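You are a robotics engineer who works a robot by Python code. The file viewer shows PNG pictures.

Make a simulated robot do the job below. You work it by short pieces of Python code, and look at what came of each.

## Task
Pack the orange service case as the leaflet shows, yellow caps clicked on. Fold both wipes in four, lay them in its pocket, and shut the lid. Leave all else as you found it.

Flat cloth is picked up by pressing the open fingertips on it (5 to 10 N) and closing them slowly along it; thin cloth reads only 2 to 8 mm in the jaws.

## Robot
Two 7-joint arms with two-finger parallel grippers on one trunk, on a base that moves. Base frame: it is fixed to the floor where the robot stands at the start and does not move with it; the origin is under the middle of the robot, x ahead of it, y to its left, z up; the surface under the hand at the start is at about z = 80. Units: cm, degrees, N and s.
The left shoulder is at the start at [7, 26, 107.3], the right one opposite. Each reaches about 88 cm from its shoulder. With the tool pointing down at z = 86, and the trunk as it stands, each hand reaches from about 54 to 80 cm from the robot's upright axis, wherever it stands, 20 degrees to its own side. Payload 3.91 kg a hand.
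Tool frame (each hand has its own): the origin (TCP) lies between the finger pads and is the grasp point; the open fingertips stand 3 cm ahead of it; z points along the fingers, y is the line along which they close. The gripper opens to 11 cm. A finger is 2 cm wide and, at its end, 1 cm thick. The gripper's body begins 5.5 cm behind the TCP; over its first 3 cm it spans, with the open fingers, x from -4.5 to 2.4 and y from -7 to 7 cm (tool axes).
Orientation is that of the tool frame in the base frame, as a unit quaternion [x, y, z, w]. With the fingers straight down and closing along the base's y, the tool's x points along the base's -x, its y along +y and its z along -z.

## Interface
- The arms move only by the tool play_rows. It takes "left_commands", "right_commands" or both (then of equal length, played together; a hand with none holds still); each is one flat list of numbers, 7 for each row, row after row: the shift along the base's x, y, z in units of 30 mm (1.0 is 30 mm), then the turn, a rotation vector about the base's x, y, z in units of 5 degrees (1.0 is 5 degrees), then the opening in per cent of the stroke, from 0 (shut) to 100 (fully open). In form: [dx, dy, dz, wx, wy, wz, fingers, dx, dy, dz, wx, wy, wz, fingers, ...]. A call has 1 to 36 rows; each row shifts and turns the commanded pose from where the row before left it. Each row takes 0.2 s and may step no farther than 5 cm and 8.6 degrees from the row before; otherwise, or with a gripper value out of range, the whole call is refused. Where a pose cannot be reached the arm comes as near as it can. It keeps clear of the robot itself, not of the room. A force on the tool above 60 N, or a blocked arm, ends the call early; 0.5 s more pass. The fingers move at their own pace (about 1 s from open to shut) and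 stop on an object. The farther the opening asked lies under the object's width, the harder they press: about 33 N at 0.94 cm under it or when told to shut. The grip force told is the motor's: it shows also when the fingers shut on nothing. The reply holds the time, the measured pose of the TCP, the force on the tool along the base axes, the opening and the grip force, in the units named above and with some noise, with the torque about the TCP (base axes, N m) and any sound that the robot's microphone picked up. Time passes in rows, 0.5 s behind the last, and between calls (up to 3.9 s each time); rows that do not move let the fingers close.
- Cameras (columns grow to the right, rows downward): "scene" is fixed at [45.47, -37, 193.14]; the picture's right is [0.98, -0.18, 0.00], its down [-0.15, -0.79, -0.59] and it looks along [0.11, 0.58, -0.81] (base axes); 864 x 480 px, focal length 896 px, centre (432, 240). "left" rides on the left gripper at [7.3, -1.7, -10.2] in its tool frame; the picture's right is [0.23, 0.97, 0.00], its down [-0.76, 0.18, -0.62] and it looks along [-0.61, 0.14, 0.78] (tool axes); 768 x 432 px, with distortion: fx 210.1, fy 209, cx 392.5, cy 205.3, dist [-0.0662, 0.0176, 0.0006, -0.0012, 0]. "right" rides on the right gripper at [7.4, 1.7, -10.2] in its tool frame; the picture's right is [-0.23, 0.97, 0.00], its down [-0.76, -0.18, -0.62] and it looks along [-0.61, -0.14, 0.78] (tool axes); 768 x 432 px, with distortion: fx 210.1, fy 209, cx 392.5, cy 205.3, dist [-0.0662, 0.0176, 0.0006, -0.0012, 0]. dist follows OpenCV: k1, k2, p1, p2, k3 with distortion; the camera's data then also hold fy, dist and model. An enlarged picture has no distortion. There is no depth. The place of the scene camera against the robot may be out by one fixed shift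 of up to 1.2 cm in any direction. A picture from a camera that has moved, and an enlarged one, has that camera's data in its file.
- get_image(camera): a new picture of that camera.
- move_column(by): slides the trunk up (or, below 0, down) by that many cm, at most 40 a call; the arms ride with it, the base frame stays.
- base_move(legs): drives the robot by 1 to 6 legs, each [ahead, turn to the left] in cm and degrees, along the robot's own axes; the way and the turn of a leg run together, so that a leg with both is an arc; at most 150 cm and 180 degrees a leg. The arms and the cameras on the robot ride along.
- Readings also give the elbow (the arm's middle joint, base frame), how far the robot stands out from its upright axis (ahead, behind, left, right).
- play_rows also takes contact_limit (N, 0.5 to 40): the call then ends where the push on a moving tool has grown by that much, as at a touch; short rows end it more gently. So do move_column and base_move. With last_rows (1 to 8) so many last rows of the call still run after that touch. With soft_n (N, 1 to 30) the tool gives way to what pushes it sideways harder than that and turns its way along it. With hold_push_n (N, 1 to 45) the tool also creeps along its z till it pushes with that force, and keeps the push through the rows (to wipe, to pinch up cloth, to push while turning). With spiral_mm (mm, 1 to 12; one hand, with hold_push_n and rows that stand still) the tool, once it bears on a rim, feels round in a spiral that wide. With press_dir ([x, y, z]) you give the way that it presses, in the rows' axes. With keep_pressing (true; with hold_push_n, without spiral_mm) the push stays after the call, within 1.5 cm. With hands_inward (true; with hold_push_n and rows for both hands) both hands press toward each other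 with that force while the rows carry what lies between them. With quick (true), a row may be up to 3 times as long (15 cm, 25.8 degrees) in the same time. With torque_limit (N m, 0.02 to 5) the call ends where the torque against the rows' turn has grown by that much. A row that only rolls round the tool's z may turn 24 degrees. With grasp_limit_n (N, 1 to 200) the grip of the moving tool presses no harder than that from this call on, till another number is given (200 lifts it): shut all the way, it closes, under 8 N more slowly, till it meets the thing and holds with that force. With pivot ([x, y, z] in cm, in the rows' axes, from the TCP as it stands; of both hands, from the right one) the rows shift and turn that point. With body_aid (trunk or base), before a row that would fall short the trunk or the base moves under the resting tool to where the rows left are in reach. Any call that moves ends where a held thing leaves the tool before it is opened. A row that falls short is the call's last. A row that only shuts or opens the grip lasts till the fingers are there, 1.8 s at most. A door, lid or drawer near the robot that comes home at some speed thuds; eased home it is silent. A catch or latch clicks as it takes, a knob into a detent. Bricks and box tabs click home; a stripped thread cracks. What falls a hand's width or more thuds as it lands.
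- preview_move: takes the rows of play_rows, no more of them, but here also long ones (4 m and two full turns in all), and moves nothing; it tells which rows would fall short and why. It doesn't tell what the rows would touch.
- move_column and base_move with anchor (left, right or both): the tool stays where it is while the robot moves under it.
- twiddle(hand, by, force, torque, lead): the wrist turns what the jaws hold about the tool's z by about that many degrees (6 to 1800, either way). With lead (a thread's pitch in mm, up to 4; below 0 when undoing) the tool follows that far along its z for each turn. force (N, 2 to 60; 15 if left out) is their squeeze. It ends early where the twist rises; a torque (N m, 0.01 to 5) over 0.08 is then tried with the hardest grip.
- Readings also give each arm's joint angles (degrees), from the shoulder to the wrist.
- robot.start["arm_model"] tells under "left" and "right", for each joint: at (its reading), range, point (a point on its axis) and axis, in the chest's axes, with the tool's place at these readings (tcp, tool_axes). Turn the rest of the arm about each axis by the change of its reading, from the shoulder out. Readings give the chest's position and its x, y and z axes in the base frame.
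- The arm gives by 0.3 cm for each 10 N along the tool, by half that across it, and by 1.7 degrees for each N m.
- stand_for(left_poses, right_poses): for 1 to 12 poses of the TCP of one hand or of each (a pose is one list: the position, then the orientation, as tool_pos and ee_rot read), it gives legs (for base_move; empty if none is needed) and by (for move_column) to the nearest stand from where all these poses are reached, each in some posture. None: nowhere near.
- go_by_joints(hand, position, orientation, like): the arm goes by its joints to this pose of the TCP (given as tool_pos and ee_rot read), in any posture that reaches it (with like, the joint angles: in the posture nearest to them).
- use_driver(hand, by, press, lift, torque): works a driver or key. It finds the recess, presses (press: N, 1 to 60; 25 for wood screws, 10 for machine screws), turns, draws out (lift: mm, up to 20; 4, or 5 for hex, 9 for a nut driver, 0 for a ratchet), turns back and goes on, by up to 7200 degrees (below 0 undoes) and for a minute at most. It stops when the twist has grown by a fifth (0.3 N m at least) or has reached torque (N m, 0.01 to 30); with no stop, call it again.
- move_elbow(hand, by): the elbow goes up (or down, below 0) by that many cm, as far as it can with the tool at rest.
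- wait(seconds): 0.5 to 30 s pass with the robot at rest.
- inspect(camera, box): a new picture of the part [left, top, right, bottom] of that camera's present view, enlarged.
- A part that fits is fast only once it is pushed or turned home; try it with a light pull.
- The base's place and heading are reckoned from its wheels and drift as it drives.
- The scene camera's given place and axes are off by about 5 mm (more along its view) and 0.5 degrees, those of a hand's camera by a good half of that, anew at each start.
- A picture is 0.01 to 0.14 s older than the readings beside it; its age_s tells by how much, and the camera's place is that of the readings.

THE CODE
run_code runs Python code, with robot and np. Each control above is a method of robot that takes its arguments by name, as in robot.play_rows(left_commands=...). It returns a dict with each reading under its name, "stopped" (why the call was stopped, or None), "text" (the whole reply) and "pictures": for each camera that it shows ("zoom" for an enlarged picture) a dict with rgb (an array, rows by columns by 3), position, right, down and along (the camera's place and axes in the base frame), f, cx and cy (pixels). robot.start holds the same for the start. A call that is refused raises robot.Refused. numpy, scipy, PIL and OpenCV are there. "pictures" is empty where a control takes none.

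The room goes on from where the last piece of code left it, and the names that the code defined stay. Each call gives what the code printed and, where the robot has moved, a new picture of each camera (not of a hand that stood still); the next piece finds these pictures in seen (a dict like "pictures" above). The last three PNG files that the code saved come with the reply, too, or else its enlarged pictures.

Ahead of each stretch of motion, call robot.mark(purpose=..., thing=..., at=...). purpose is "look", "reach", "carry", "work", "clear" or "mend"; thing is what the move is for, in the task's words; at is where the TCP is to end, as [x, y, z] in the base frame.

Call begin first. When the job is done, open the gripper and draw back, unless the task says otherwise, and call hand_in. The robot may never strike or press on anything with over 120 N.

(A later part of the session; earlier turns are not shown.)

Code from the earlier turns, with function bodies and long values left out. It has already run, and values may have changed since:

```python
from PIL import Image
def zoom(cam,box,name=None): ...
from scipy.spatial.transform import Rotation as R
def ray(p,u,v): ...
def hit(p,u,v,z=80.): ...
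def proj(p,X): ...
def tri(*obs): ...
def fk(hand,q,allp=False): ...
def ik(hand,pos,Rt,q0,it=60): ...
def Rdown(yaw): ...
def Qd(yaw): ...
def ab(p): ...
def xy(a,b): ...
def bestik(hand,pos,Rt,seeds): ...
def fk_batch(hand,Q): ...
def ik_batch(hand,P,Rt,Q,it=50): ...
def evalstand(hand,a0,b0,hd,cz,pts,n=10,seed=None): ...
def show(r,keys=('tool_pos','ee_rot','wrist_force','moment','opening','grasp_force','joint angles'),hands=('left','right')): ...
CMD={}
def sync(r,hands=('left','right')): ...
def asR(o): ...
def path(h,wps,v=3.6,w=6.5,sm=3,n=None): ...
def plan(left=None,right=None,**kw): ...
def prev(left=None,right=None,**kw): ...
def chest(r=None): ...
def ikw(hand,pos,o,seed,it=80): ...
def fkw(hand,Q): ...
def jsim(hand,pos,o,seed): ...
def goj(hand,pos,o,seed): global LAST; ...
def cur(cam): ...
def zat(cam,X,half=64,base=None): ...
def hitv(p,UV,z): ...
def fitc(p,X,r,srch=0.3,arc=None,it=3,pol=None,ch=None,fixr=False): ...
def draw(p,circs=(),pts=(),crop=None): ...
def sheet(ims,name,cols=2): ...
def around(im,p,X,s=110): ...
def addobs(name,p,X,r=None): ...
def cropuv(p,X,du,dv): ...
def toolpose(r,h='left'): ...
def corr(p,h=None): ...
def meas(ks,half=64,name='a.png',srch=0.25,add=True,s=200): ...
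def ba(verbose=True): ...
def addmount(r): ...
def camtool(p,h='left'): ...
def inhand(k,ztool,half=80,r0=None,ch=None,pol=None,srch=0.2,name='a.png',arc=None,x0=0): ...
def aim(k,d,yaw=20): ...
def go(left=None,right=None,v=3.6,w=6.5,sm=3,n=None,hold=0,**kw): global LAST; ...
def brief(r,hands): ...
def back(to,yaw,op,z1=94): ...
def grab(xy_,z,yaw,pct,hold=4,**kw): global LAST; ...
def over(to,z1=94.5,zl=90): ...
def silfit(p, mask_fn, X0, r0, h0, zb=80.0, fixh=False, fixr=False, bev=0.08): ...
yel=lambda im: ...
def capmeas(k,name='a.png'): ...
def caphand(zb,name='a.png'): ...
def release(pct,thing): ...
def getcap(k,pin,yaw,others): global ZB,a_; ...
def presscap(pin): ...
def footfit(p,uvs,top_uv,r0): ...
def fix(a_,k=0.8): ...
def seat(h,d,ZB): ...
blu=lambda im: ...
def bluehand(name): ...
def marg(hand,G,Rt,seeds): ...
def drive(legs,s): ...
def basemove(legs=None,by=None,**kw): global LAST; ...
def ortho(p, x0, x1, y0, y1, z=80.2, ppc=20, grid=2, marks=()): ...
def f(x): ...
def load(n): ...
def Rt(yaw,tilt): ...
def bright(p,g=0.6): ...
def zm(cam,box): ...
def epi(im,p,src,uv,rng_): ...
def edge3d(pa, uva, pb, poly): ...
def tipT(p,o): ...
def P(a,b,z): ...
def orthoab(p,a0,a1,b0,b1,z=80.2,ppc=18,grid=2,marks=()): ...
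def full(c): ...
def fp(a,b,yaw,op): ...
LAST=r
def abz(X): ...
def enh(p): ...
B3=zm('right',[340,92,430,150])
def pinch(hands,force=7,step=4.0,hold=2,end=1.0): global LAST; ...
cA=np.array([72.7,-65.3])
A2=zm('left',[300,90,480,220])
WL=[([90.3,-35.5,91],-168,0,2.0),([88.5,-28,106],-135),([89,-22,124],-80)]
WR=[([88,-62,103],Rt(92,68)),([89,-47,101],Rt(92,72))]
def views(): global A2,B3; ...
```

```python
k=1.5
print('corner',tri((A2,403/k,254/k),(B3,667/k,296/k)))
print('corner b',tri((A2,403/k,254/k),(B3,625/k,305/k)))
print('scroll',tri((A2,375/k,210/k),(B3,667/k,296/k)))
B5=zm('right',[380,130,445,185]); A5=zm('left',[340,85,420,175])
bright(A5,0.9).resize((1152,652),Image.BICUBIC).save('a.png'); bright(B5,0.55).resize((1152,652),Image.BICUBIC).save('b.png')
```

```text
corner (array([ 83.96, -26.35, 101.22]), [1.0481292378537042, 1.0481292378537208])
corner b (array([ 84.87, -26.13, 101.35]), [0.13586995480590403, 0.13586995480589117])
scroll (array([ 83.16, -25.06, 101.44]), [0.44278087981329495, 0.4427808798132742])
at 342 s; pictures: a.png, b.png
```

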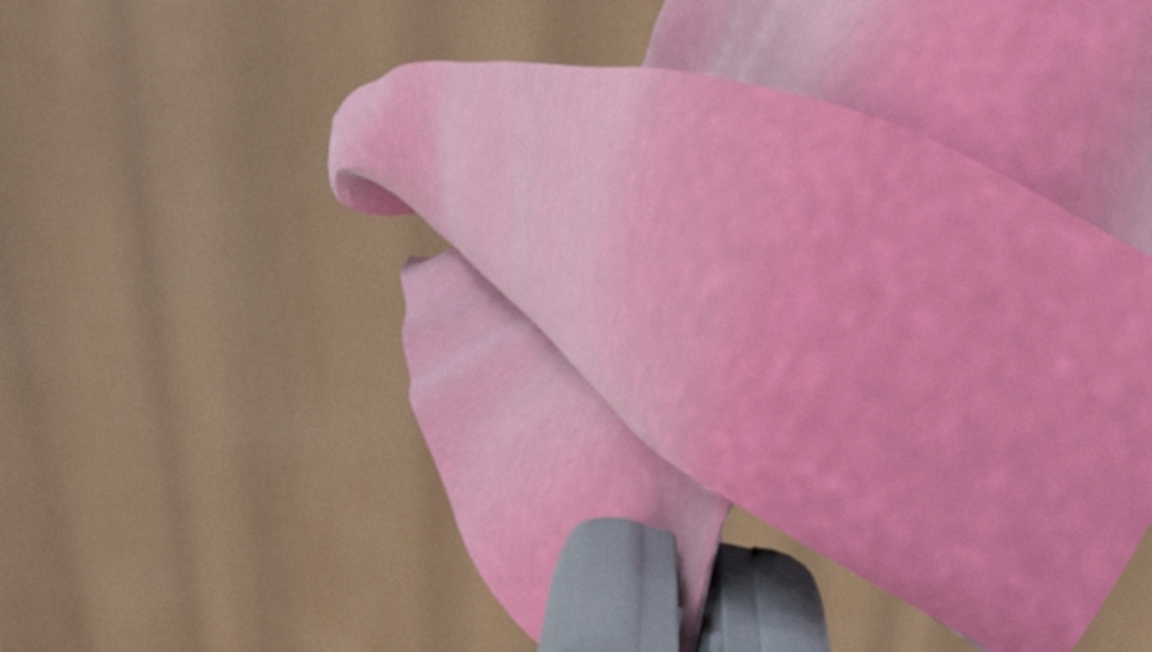

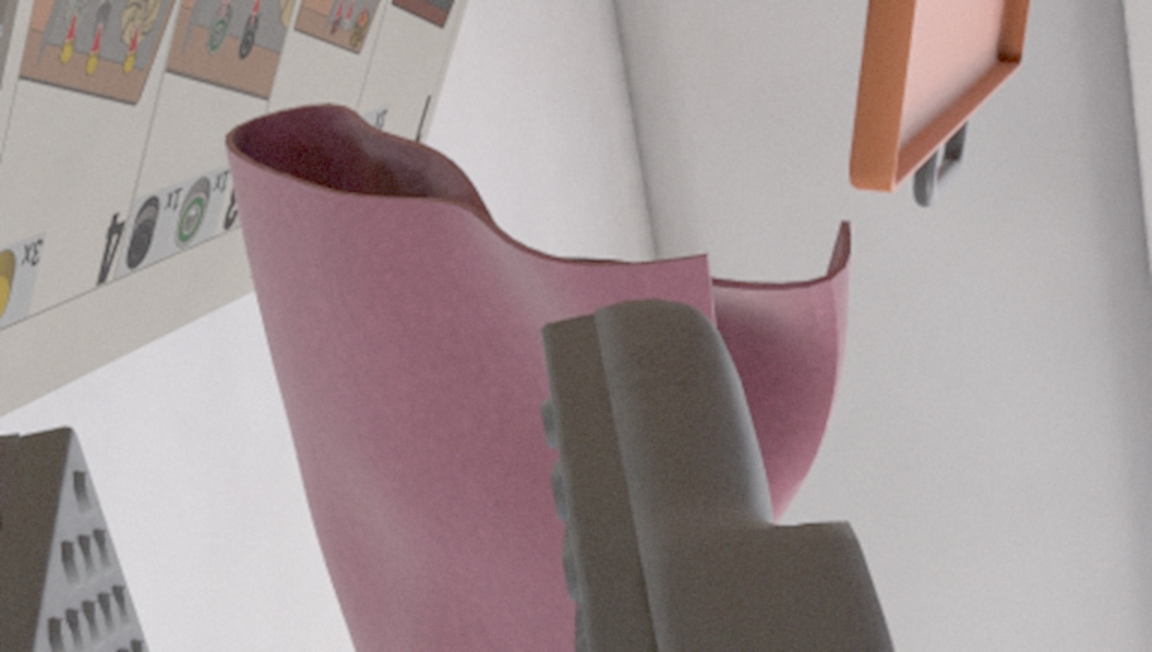

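```python
hl=np.array(LAST['left_tool_pos']); Cn=hl+R.from_euler('z',30,degrees=True).apply(np.array([84.87,-26.13,101.35])-hl); print(Cn)
def inair(Cn,ph,tl=80,depth=2.6,up=1.2,side=0.0):
    Rg=Rt(ph,tl); zg=Rg.as_matrix()[:,2]; f=np.array([np.cos(np.radians(ph)),np.sin(np.radians(ph)),0]); n_=np.array([f[1],-f[0],0])
    return Rg,zg,Cn+depth*f+[0,0,up]+side*n_-3*zg
Rg,zg,G=inair(Cn,70)
WR=[(G-12*zg,Rt(74,78),25),(G-6*zg,Rg,None,2.2)]
if 'every row' in prev(left=[(None,-50)],right=WR+[(G,Rg)])['text']:
    go(left=[(None,-50)],right=WR,hold=4)
    B3=zm('right',[310,70,470,230]); A2=zm('left',[320,70,470,240])
    draw(dict(A2,rgb=np.array(bright(A2,0.8))),pts=[Cn]).resize((1152,652),Image.BICUBIC).save('a.png'); draw(dict(B3,rgb=np.array(bright(B3,0.55))),pts=[Cn]).resize((1152,652),Image.BICUBIC).save('b.png')
```

```text
[ 87.49 -27.74 101.35]
{'left': 10, 'right': 10} every row is in reach
left pos [89.2, -21.98, 124.07] yaw -50.1 z [-0.001, -0.002, -1.0] F [-0.1, -0.4, -0.2] M [0.04, -0.02, -0.04] open 0.26 grip 29.6 q [138, 10, -114, 96, -71, 45, 123]
right pos [85.37, -33.64, 104.02] yaw 70.0 z [0.337, 0.925, -0.174] F [-2.5, 0.7, 0.7] M [-0.1, 0.0, -0.32] open 2.81 grip 0.1 q [59, 43, -86, 127, -3, -16, 63]
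t 344.5 []
at 345 s; pictures: scene, right, left, a.png, b.png
```

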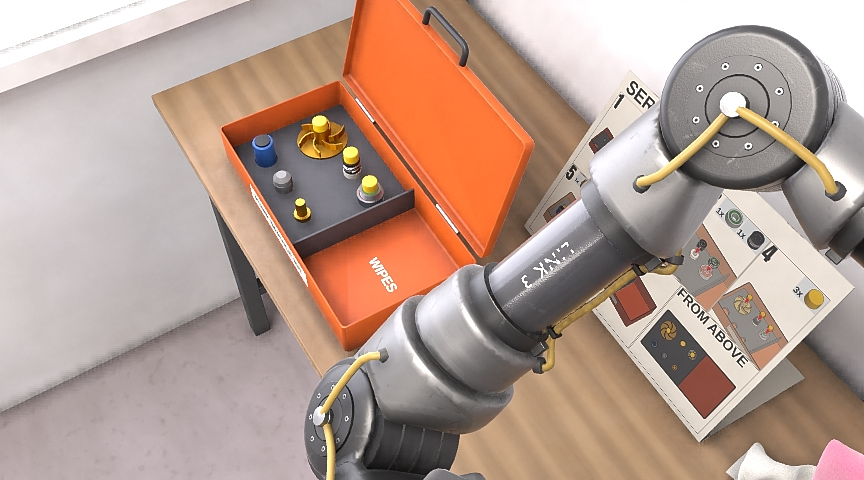

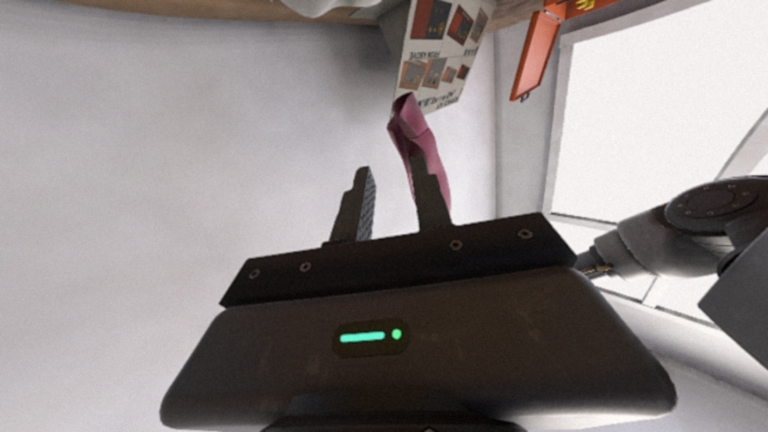

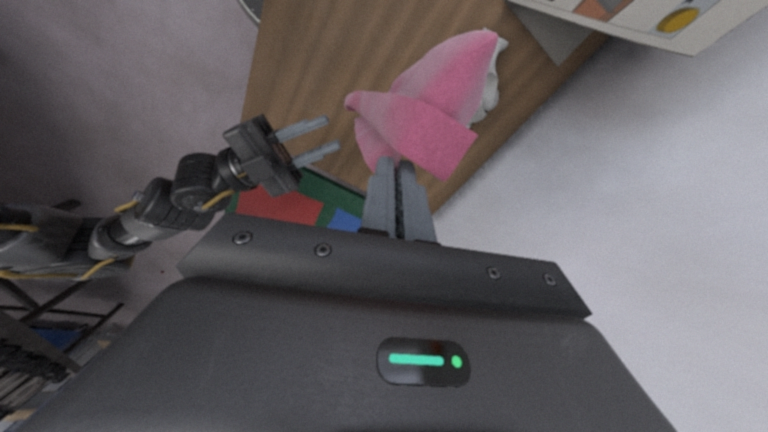

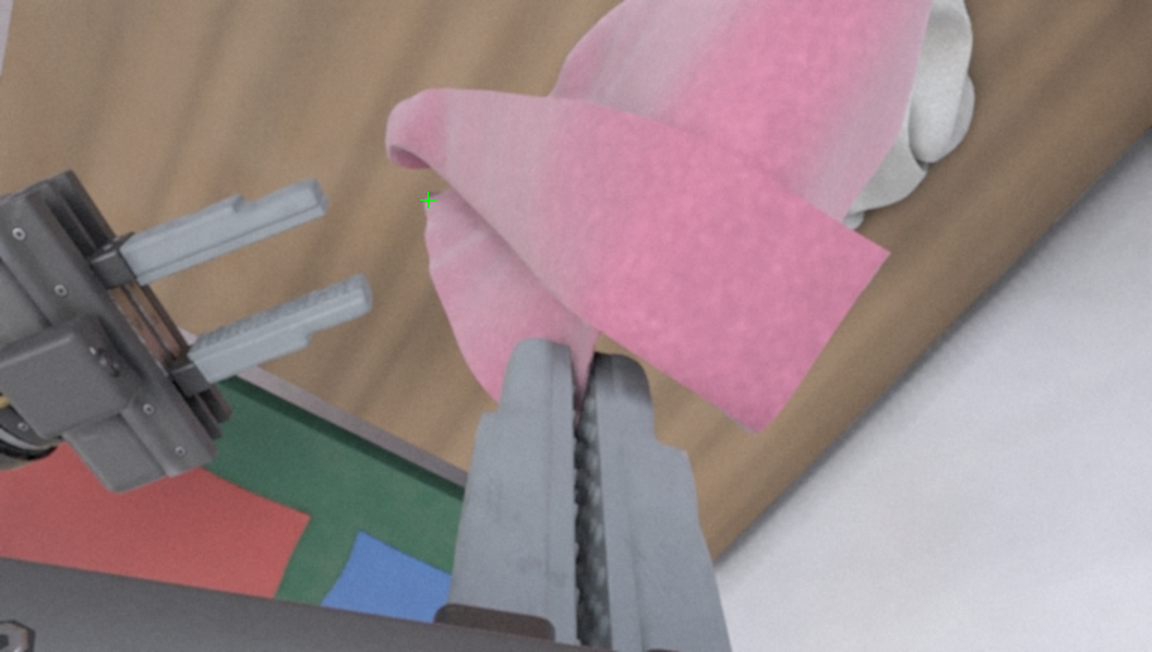

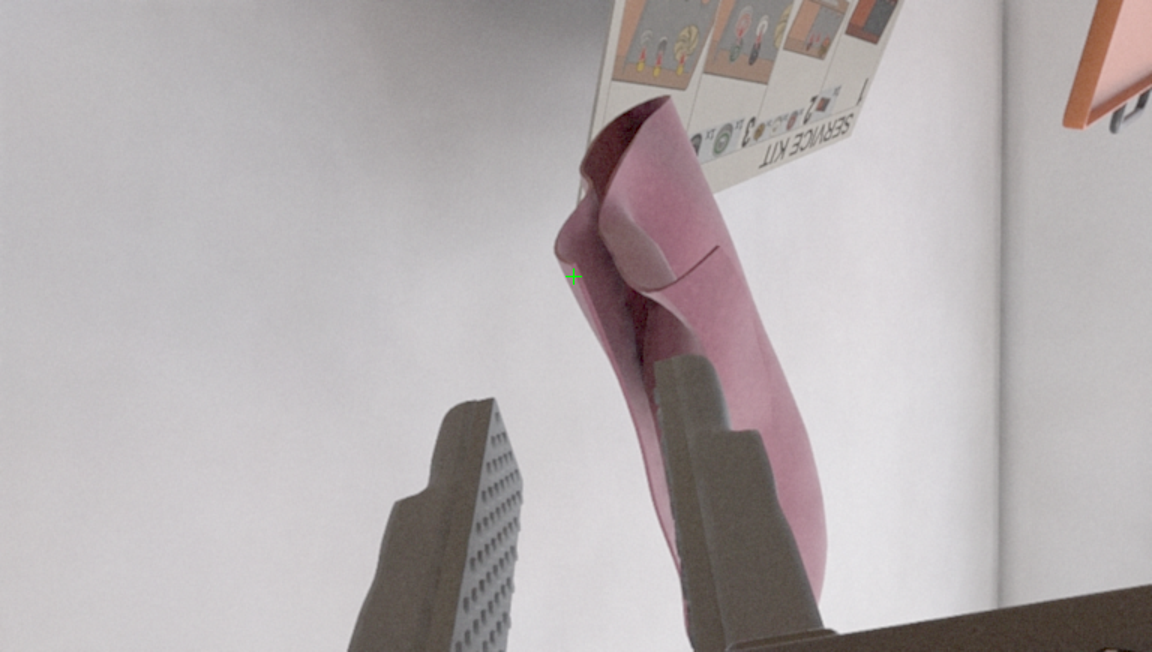

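```python
import inspect as _i
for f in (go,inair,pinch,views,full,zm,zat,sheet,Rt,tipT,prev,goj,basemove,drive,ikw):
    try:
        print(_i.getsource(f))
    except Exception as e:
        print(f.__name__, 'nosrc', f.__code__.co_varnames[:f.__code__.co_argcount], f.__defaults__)
print(CMD)
print(G,Cn)
ps=[full(c) for c in ('scene','left','right')]
sheet([p['rgb'] for p in ps],'s.png',2)
```

```text
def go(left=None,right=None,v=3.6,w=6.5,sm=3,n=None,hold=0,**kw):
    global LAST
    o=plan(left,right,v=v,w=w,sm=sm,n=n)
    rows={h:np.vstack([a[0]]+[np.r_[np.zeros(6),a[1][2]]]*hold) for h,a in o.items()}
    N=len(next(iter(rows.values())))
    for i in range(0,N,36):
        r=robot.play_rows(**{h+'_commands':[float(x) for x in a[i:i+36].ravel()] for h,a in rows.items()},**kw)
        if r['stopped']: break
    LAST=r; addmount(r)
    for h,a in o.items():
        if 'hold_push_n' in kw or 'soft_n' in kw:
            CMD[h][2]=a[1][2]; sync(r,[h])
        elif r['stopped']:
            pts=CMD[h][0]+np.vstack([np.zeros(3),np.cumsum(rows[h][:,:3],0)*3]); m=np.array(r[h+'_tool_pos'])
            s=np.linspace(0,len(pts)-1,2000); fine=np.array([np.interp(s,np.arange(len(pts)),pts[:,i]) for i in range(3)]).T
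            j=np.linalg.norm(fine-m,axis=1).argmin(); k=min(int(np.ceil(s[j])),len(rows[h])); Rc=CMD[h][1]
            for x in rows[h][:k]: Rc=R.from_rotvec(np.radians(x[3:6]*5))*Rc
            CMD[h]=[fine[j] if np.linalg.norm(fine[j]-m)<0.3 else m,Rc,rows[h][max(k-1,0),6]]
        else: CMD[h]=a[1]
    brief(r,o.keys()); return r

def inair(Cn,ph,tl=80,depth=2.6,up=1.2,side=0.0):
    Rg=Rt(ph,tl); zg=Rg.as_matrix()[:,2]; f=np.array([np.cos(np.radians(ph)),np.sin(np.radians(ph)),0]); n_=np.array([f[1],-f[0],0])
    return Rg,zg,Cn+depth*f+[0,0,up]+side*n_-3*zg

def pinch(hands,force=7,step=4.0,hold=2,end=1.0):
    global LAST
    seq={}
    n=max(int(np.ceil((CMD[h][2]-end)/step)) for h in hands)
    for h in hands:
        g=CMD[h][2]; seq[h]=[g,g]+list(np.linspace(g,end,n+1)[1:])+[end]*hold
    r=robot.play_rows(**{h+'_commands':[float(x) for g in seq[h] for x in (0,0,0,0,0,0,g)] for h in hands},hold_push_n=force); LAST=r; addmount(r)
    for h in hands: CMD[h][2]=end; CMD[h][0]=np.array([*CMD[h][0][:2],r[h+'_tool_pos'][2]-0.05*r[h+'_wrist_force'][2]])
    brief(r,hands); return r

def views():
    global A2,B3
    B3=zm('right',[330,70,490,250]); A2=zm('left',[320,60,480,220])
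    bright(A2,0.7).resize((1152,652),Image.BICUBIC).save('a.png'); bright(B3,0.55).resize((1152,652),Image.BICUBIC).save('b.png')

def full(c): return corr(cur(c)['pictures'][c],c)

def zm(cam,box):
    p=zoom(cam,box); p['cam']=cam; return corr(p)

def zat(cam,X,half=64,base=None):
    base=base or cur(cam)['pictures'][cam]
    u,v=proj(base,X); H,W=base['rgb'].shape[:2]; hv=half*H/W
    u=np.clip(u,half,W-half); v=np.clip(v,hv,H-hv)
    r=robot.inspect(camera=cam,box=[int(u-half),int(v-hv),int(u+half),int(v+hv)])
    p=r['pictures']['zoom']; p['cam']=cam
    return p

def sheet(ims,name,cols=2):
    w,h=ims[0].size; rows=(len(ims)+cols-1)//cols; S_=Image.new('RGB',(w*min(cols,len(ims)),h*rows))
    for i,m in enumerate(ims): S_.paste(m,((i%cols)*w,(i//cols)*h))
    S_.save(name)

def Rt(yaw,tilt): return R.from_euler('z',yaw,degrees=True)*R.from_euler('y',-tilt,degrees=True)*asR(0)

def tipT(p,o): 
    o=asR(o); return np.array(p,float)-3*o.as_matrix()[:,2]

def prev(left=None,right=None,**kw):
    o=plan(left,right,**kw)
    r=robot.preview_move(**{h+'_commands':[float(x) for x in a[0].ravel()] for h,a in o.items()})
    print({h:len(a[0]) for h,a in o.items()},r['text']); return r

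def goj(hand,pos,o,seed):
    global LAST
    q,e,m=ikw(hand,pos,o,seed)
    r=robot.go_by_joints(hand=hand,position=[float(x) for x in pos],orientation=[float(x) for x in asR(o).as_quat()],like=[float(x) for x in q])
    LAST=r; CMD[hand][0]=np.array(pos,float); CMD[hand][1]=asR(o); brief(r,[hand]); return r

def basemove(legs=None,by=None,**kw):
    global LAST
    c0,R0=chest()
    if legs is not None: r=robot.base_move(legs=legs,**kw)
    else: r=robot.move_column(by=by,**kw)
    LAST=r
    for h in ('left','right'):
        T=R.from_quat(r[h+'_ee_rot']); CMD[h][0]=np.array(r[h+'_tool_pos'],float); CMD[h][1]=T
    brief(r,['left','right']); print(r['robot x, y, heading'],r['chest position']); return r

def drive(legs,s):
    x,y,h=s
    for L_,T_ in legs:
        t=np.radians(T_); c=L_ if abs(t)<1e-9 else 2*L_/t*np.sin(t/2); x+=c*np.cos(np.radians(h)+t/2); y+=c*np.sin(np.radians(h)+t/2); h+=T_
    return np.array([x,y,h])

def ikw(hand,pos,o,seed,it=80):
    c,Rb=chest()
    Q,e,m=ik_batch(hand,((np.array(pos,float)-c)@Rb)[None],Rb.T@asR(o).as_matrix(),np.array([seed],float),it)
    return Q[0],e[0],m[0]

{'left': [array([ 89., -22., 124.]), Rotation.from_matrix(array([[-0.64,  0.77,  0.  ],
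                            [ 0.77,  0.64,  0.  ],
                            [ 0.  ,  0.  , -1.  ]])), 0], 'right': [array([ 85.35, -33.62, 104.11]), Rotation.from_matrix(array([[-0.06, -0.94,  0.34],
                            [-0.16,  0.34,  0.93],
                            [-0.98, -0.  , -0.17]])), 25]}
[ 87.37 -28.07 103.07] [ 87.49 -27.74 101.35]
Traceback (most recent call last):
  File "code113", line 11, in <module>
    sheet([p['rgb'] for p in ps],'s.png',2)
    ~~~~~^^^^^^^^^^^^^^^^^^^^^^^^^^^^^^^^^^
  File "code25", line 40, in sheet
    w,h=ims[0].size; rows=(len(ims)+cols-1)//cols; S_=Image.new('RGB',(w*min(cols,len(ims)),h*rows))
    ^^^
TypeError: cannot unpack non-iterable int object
at 345 s; pictures: none, as the robot has not moved
```

```python
ps=[full(c) for c in ('scene','left','right')]
sheet([Image.fromarray(p['rgb']).resize((864,480)) for p in ps],'s.png',2)
views()
```

```text
at 345 s; pictures: s.png, a.png, b.png
```

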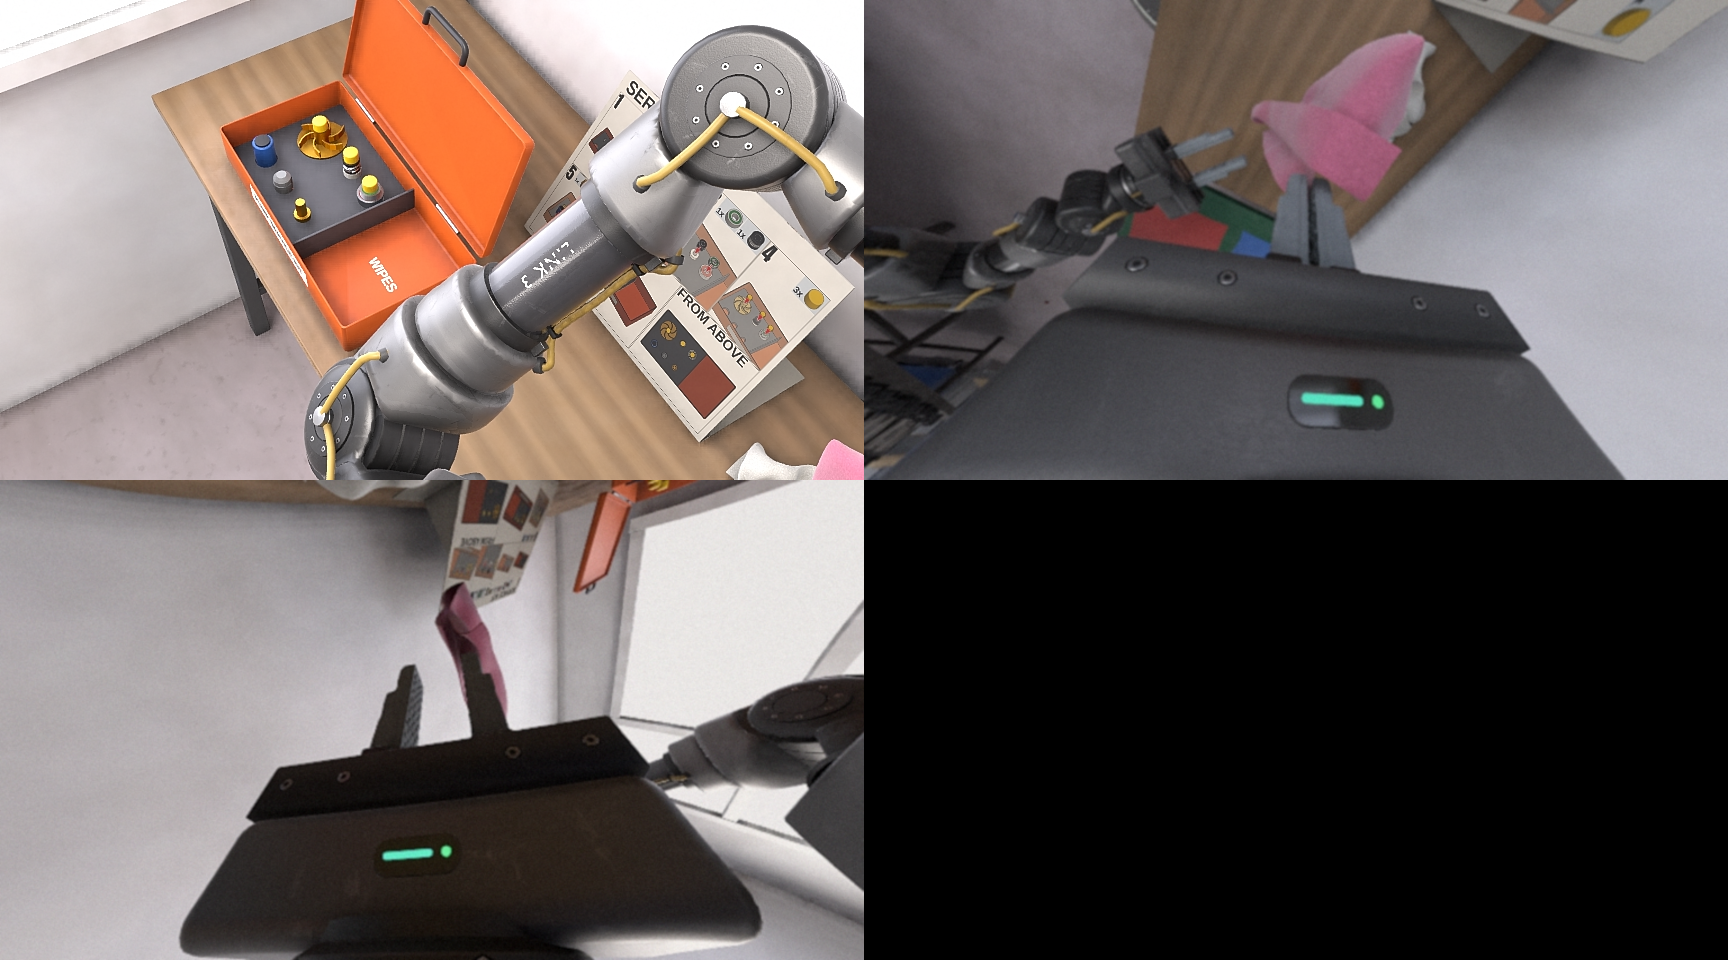

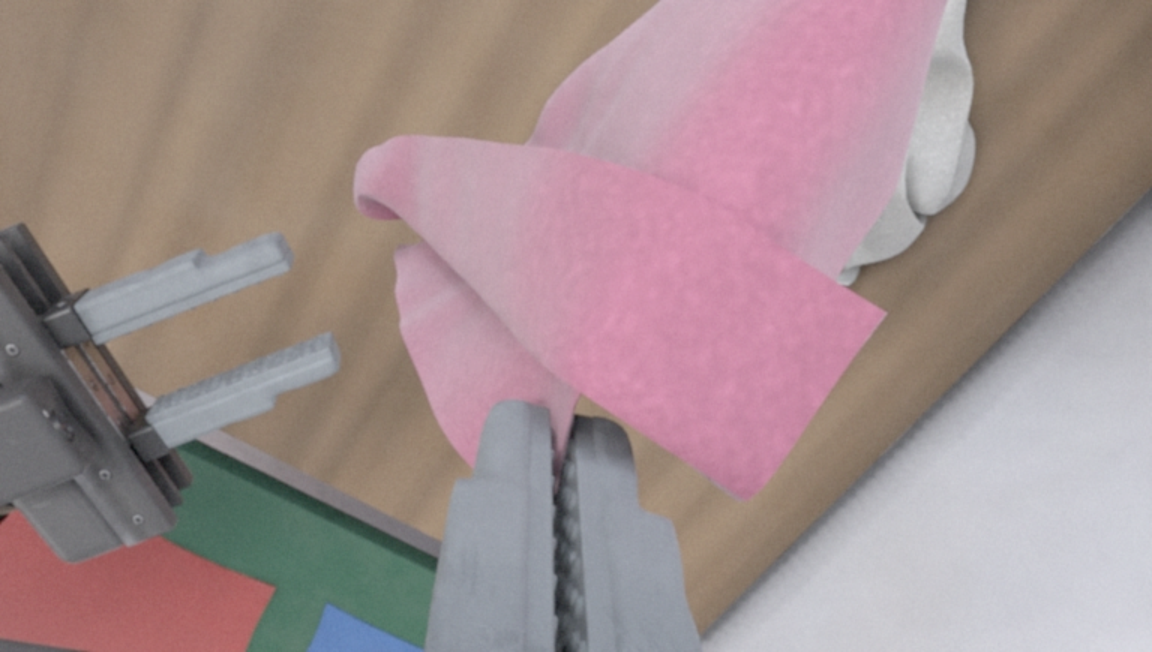

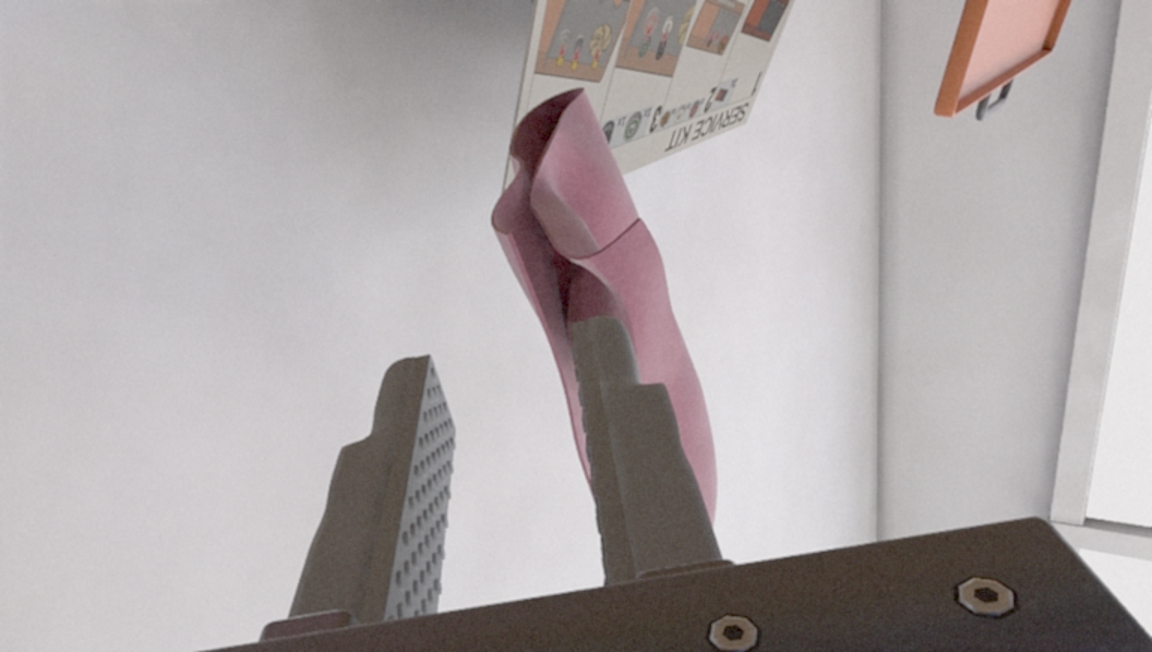

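```python
Rg,zg,G=inair(Cn,70,side=0.2)
robot.mark(purpose="mend",thing="pink wipe",at=[float(x) for x in G])
r=go(right=[(G,Rg)],v=1.3,sm=2)
views()
```

```text
right pos [87.59, -28.09, 103.01] yaw 70.0 z [0.337, 0.925, -0.174] F [-2.2, 1.0, 0.9] M [-0.13, 0.01, -0.3] open 2.81 grip 0.0 q [60, 34, -86, 120, -2, -18, 63]
t 346.6 []
at 347 s; pictures: scene, right, a.png, b.png
```

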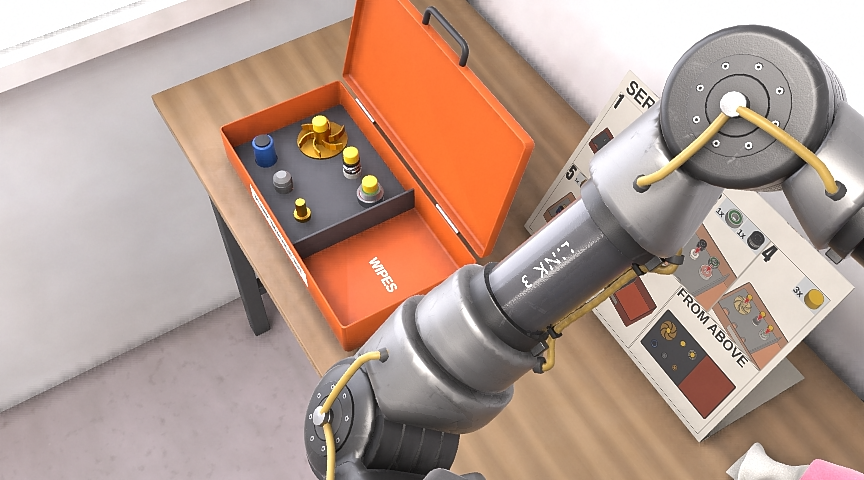

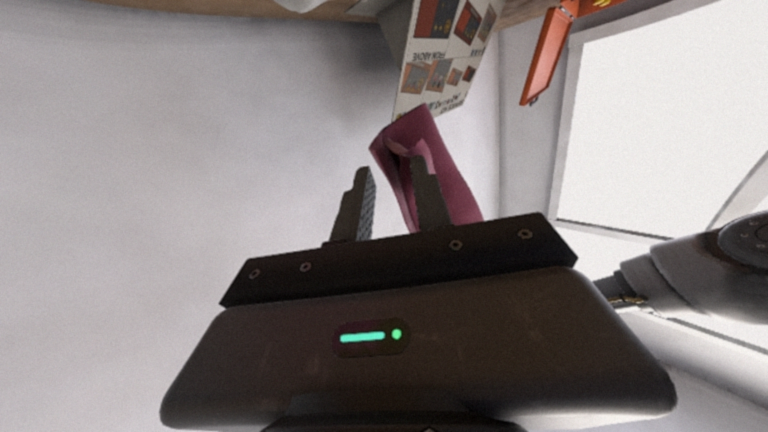

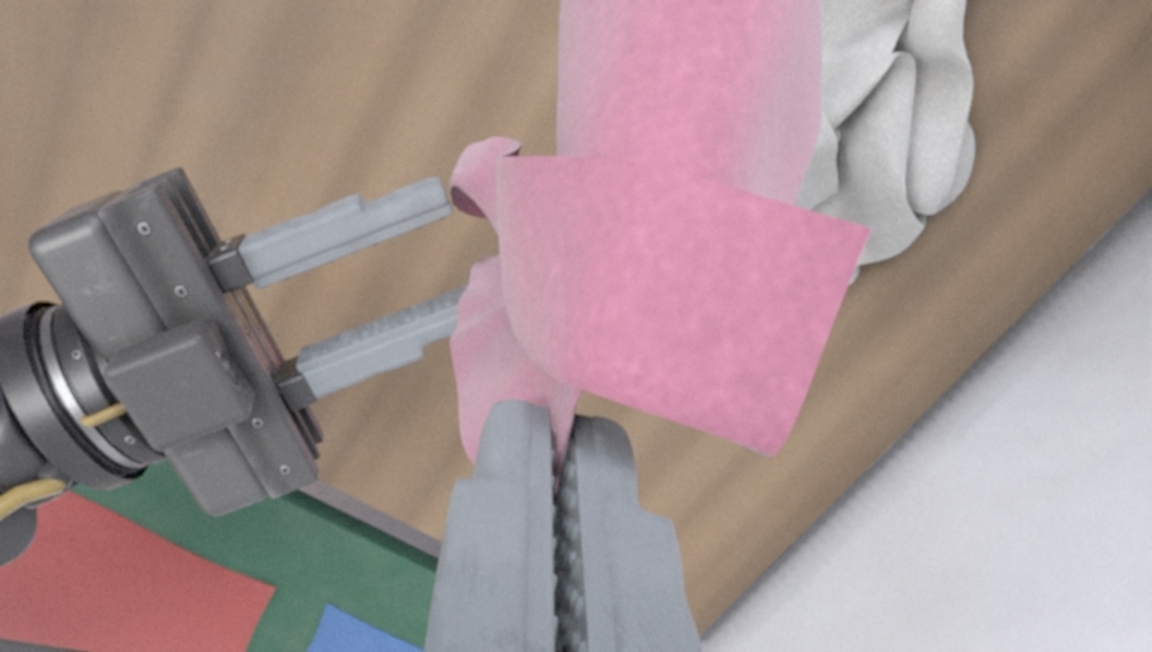

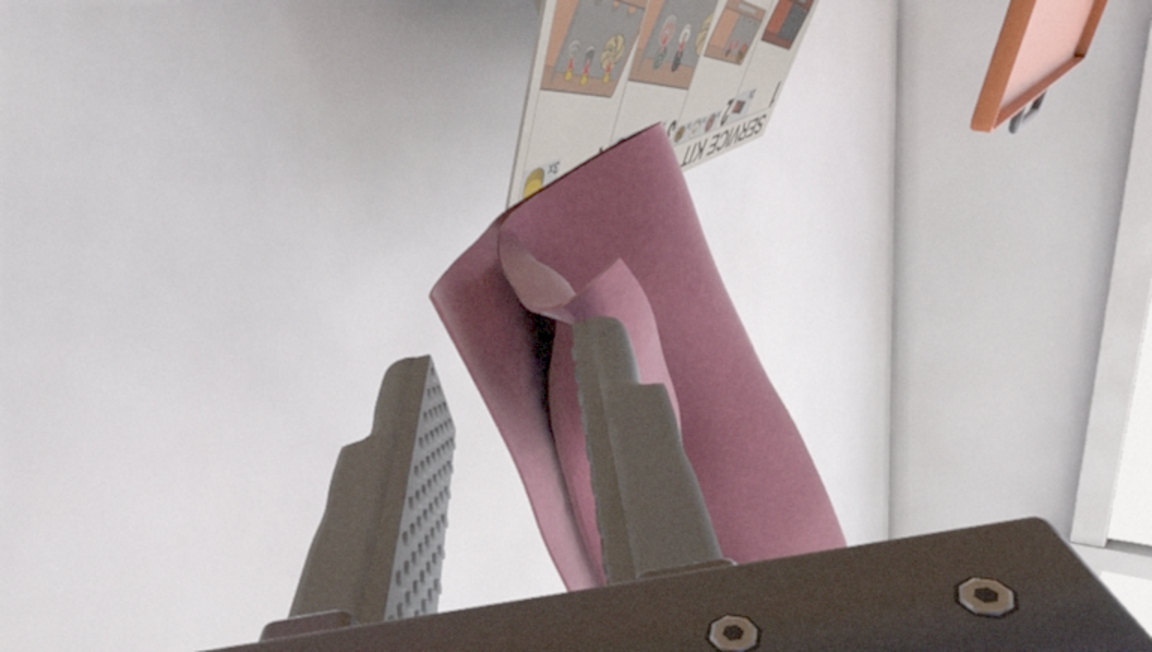

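```python
def sc(p,u,v,W=1152,H=652):
    h,w=p['rgb'].shape[:2]; return (p,u*w/W,v*h/H)
print(A2['rgb'].shape,B3['rgb'].shape)
c1=tri(sc(A2,473,263),sc(B3,431,295)); print('corner',c1)
s1=tri(sc(A2,452,195),sc(B3,575,320)); print('scroll',s1)
s2=tri(sc(A2,500,138),sc(B3,503,225)); print('scroll2',s2)
s3=tri(sc(A2,497,157),sc(B3,620,258)); print('s3',s3)
M=Rg.as_matrix(); T=np.array(LAST['right_tool_pos'])
for n,x in (('c',c1),('s1',s1),('s2',s2),('s3',s3)):
    x=x[0] if isinstance(x,tuple) else x
    print(n,(x-T)@M)
print(M)
```

```text
(435, 768, 3) (435, 768, 3)
corner (array([ 89.64, -25.95, 100.3 ]), [0.02738840518394654, 0.027388405183962124])
scroll (array([ 87.18, -24.73, 101.47]), [0.08896560223041874, 0.08896560223042257])
scroll2 (array([ 87.97, -22.91,  99.48]), [1.1437552398026678, 1.1437552398026356])
s3 (array([ 86.99, -22.6 , 100.93]), [0.20799238227775332, 0.20799238227779254])
c [ 2.19 -1.2   3.15]
s1 [0.99 1.53 3.24]
s2 [2.61 1.42 5.54]
s3 [1.19 2.44 5.24]
[[-0.06 -0.94  0.34]
 [-0.16  0.34  0.93]
 [-0.98 -0.   -0.17]]
at 347 s; pictures: none, as the robot has not moved
```

```python
Rg,zg,G=inair(Cn,70,side=1.05,up=1.6)
robot.mark(purpose="mend",thing="pink wipe",at=[float(x) for x in G])
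r=go(right=[(G-3.3*zg,Rg)],v=1.3,sm=2,hold=2)
views()
```

```text
right pos [87.21, -31.51, 103.97] yaw 70.0 z [0.337, 0.925, -0.174] F [-2.5, 1.0, 1.0] M [-0.14, 0.02, -0.33] open 2.81 grip 0.1 q [60, 39, -85, 123, -4, -16, 64]
t 348.7 []
at 349 s; pictures: scene, right, a.png, b.png
```

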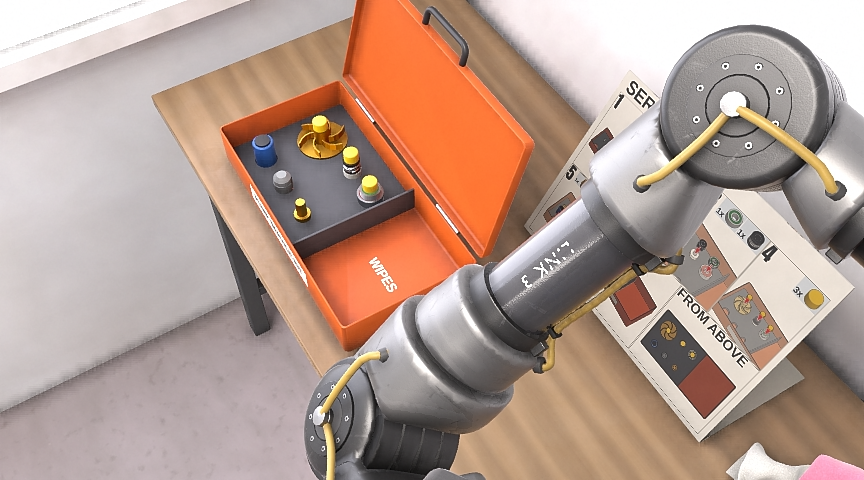

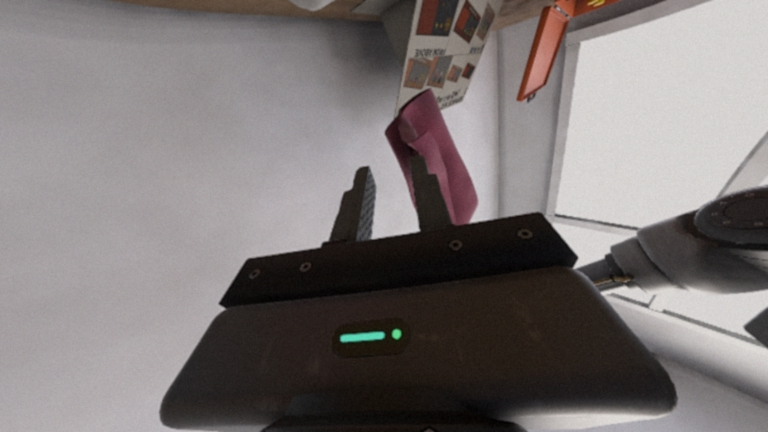

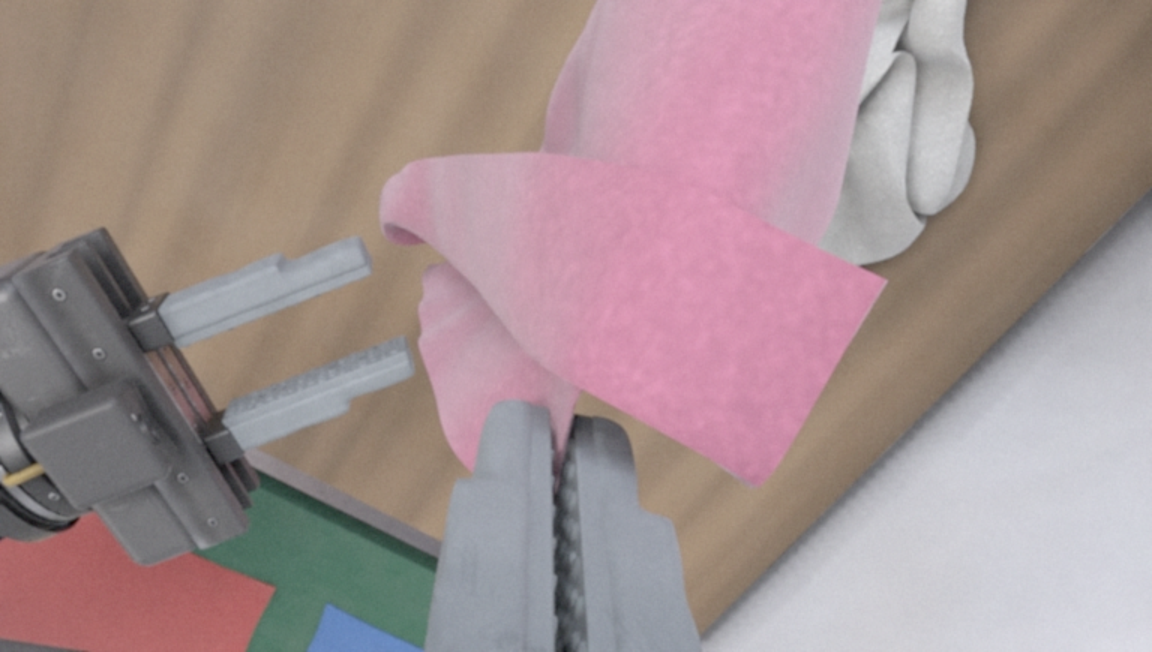

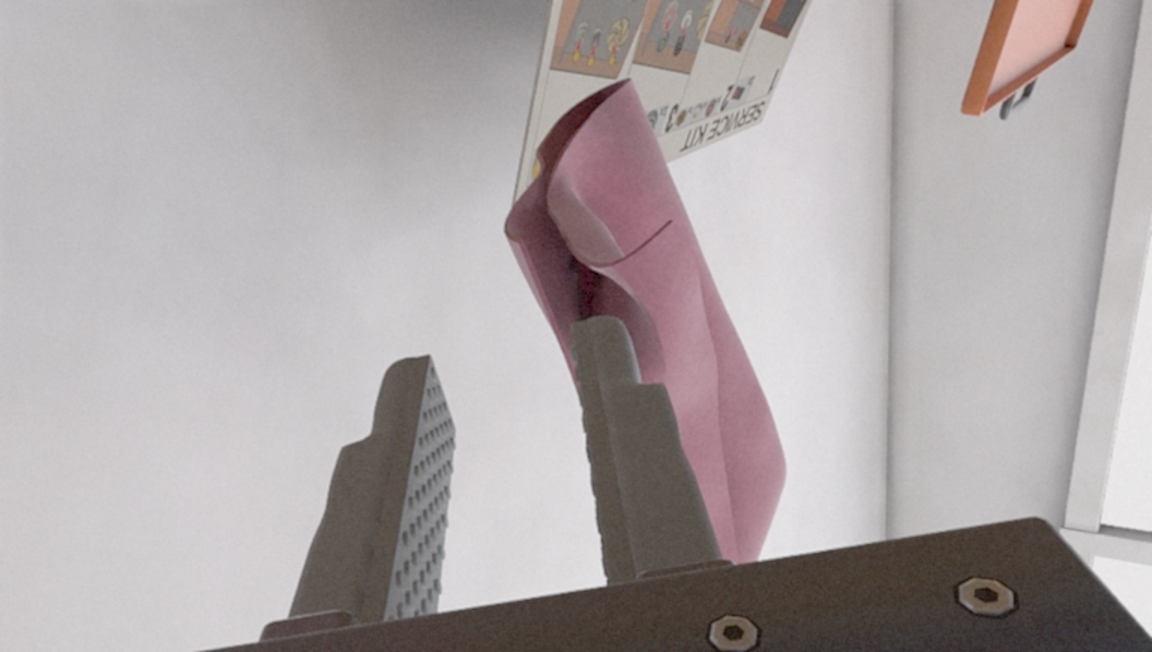

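```python
M=Rg.as_matrix(); T=np.array(LAST['right_tool_pos'])
pts={'c':tri(sc(A2,425,270),sc(B3,508,238)),'s1':tri(sc(A2,383,222),sc(B3,600,266)),'s1b':tri(sc(A2,410,243),sc(B3,570,245)),'e':tri(sc(A2,419,320),sc(B3,548,330)),
 'tipin':tri(sc(A2,368,262),sc(B3,575,320)),'tipout':tri(sc(A2,407,340),sc(B3,430,356))}
for n,x in pts.items(): print(n,x,(x[0]-T)@M)
```

```text
c (array([ 88.44, -27.4 , 100.83]), [0.15740814568229233, 0.15740814568228226]) [2.35 0.25 4.76]
s1 (array([ 86.33, -27.37, 101.59]), [0.09918208613404222, 0.09918208613404371]) [1.72 2.25 3.95]
s1b (array([ 87.27, -27.07, 101.22]), [0.17594264386798866, 0.17594264386797967]) [1.98 1.46 4.61]
e (array([ 88.63, -27.72, 103.14]), [0.9256472080077632, 0.9256472080077023]) [ 0.11 -0.04  4.13]
tipin (array([ 86.8 , -28.51, 102.34]), [0.05072401757867903, 0.05072401757865504]) [1.14 1.41 2.92]
tipout (array([ 89.81, -29.3 , 102.55]), [0.0767703970453163, 0.07677039704533468]) [ 0.88 -1.69  3.17]
at 349 s; pictures: none, as the robot has not moved
```

```python
T=CMD['right'][0]
W1=T+M@np.array([0.1,-0.9,0.5]); G=T+M@np.array([0.4,-0.85,4.2])
robot.mark(purpose="mend",thing="pink wipe",at=[float(x) for x in G])
r=go(right=[(W1,Rg),(G,Rg)],v=1.0,sm=2)
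views()
```

```text
right pos [89.4, -27.94, 102.78] yaw 70.1 z [0.335, 0.926, -0.174] F [-2.4, 0.7, 0.9] M [-0.12, 0.0, -0.31] open 2.81 grip 0.0 q [61, 33, -86, 116, -3, -16, 64]
t 351.3 []
at 352 s; pictures: scene, right, a.png, b.png
```

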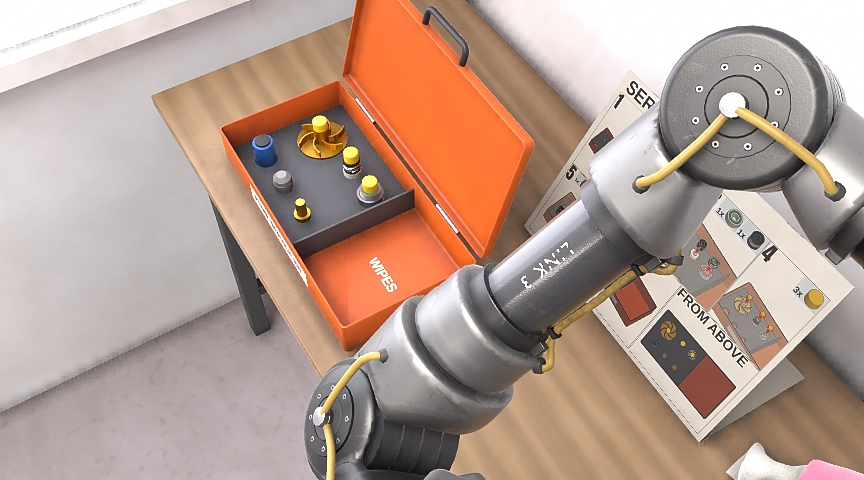

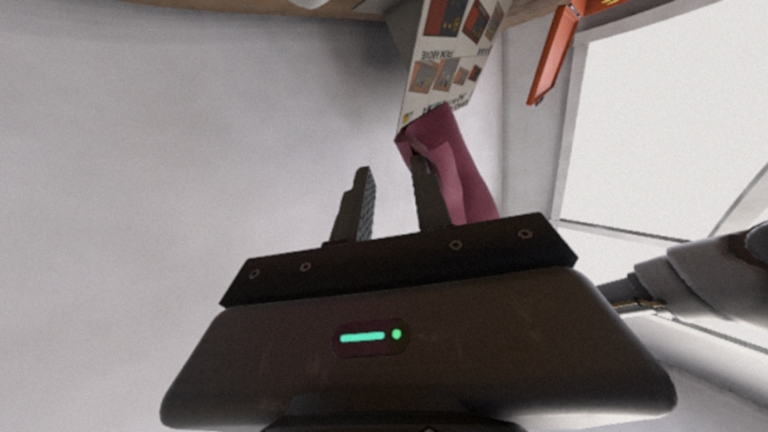

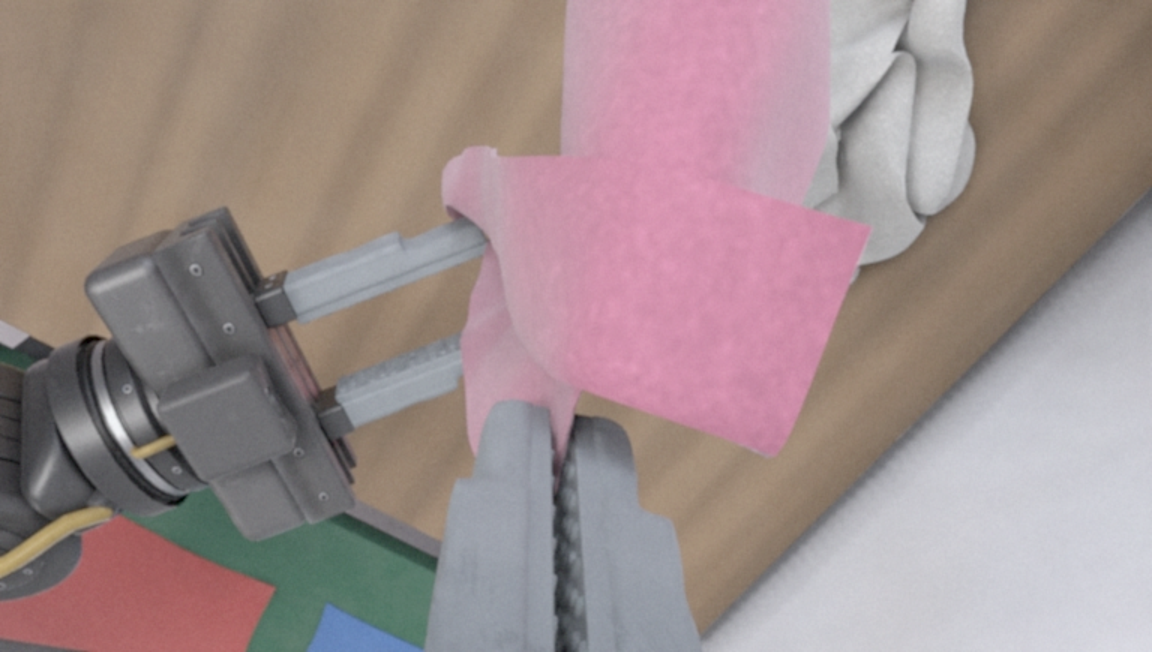

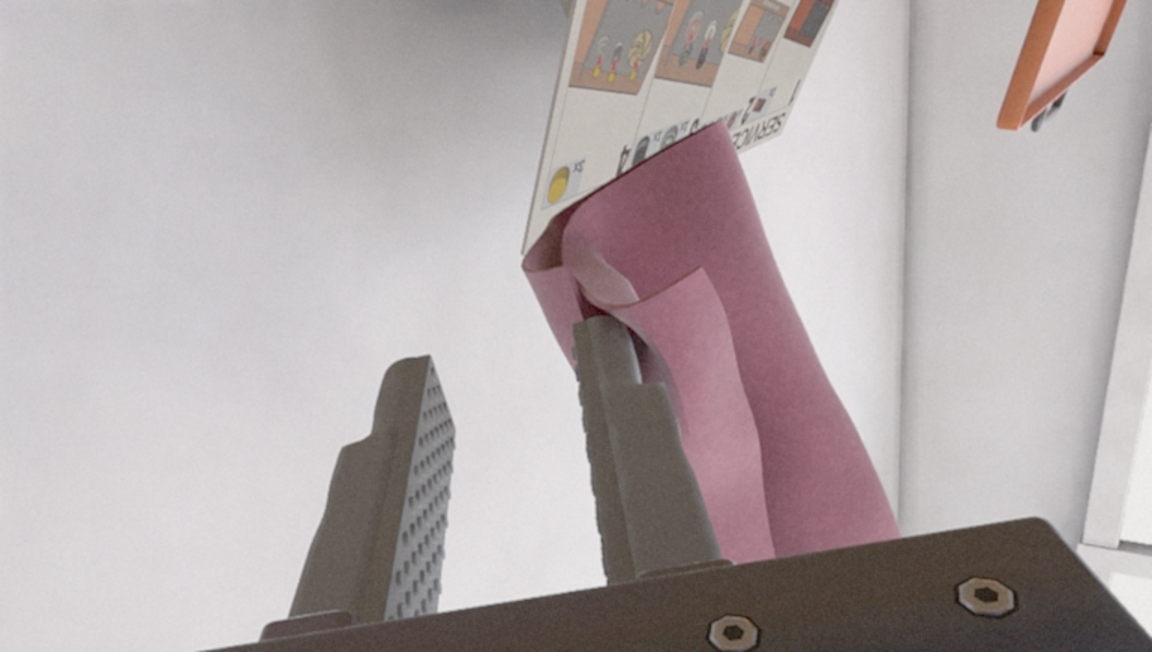

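```python
T=CMD['right'][0]
G=T+M@np.array([-2.6,0.5,-0.6])
robot.mark(purpose="mend",thing="pink wipe",at=[float(x) for x in G])
r=go(right=[(G,Rg)],v=1.0,sm=2,hold=2)
views()
```

```text
right pos [88.9, -27.91, 105.46] yaw 69.9 z [0.339, 0.925, -0.174] F [-2.0, 0.7, 0.8] M [-0.12, 0.01, -0.26] open 2.81 grip 0.1 q [63, 33, -85, 120, -6, -18, 68]
t 352.9 []
at 353 s; pictures: scene, right, a.png, b.png
```

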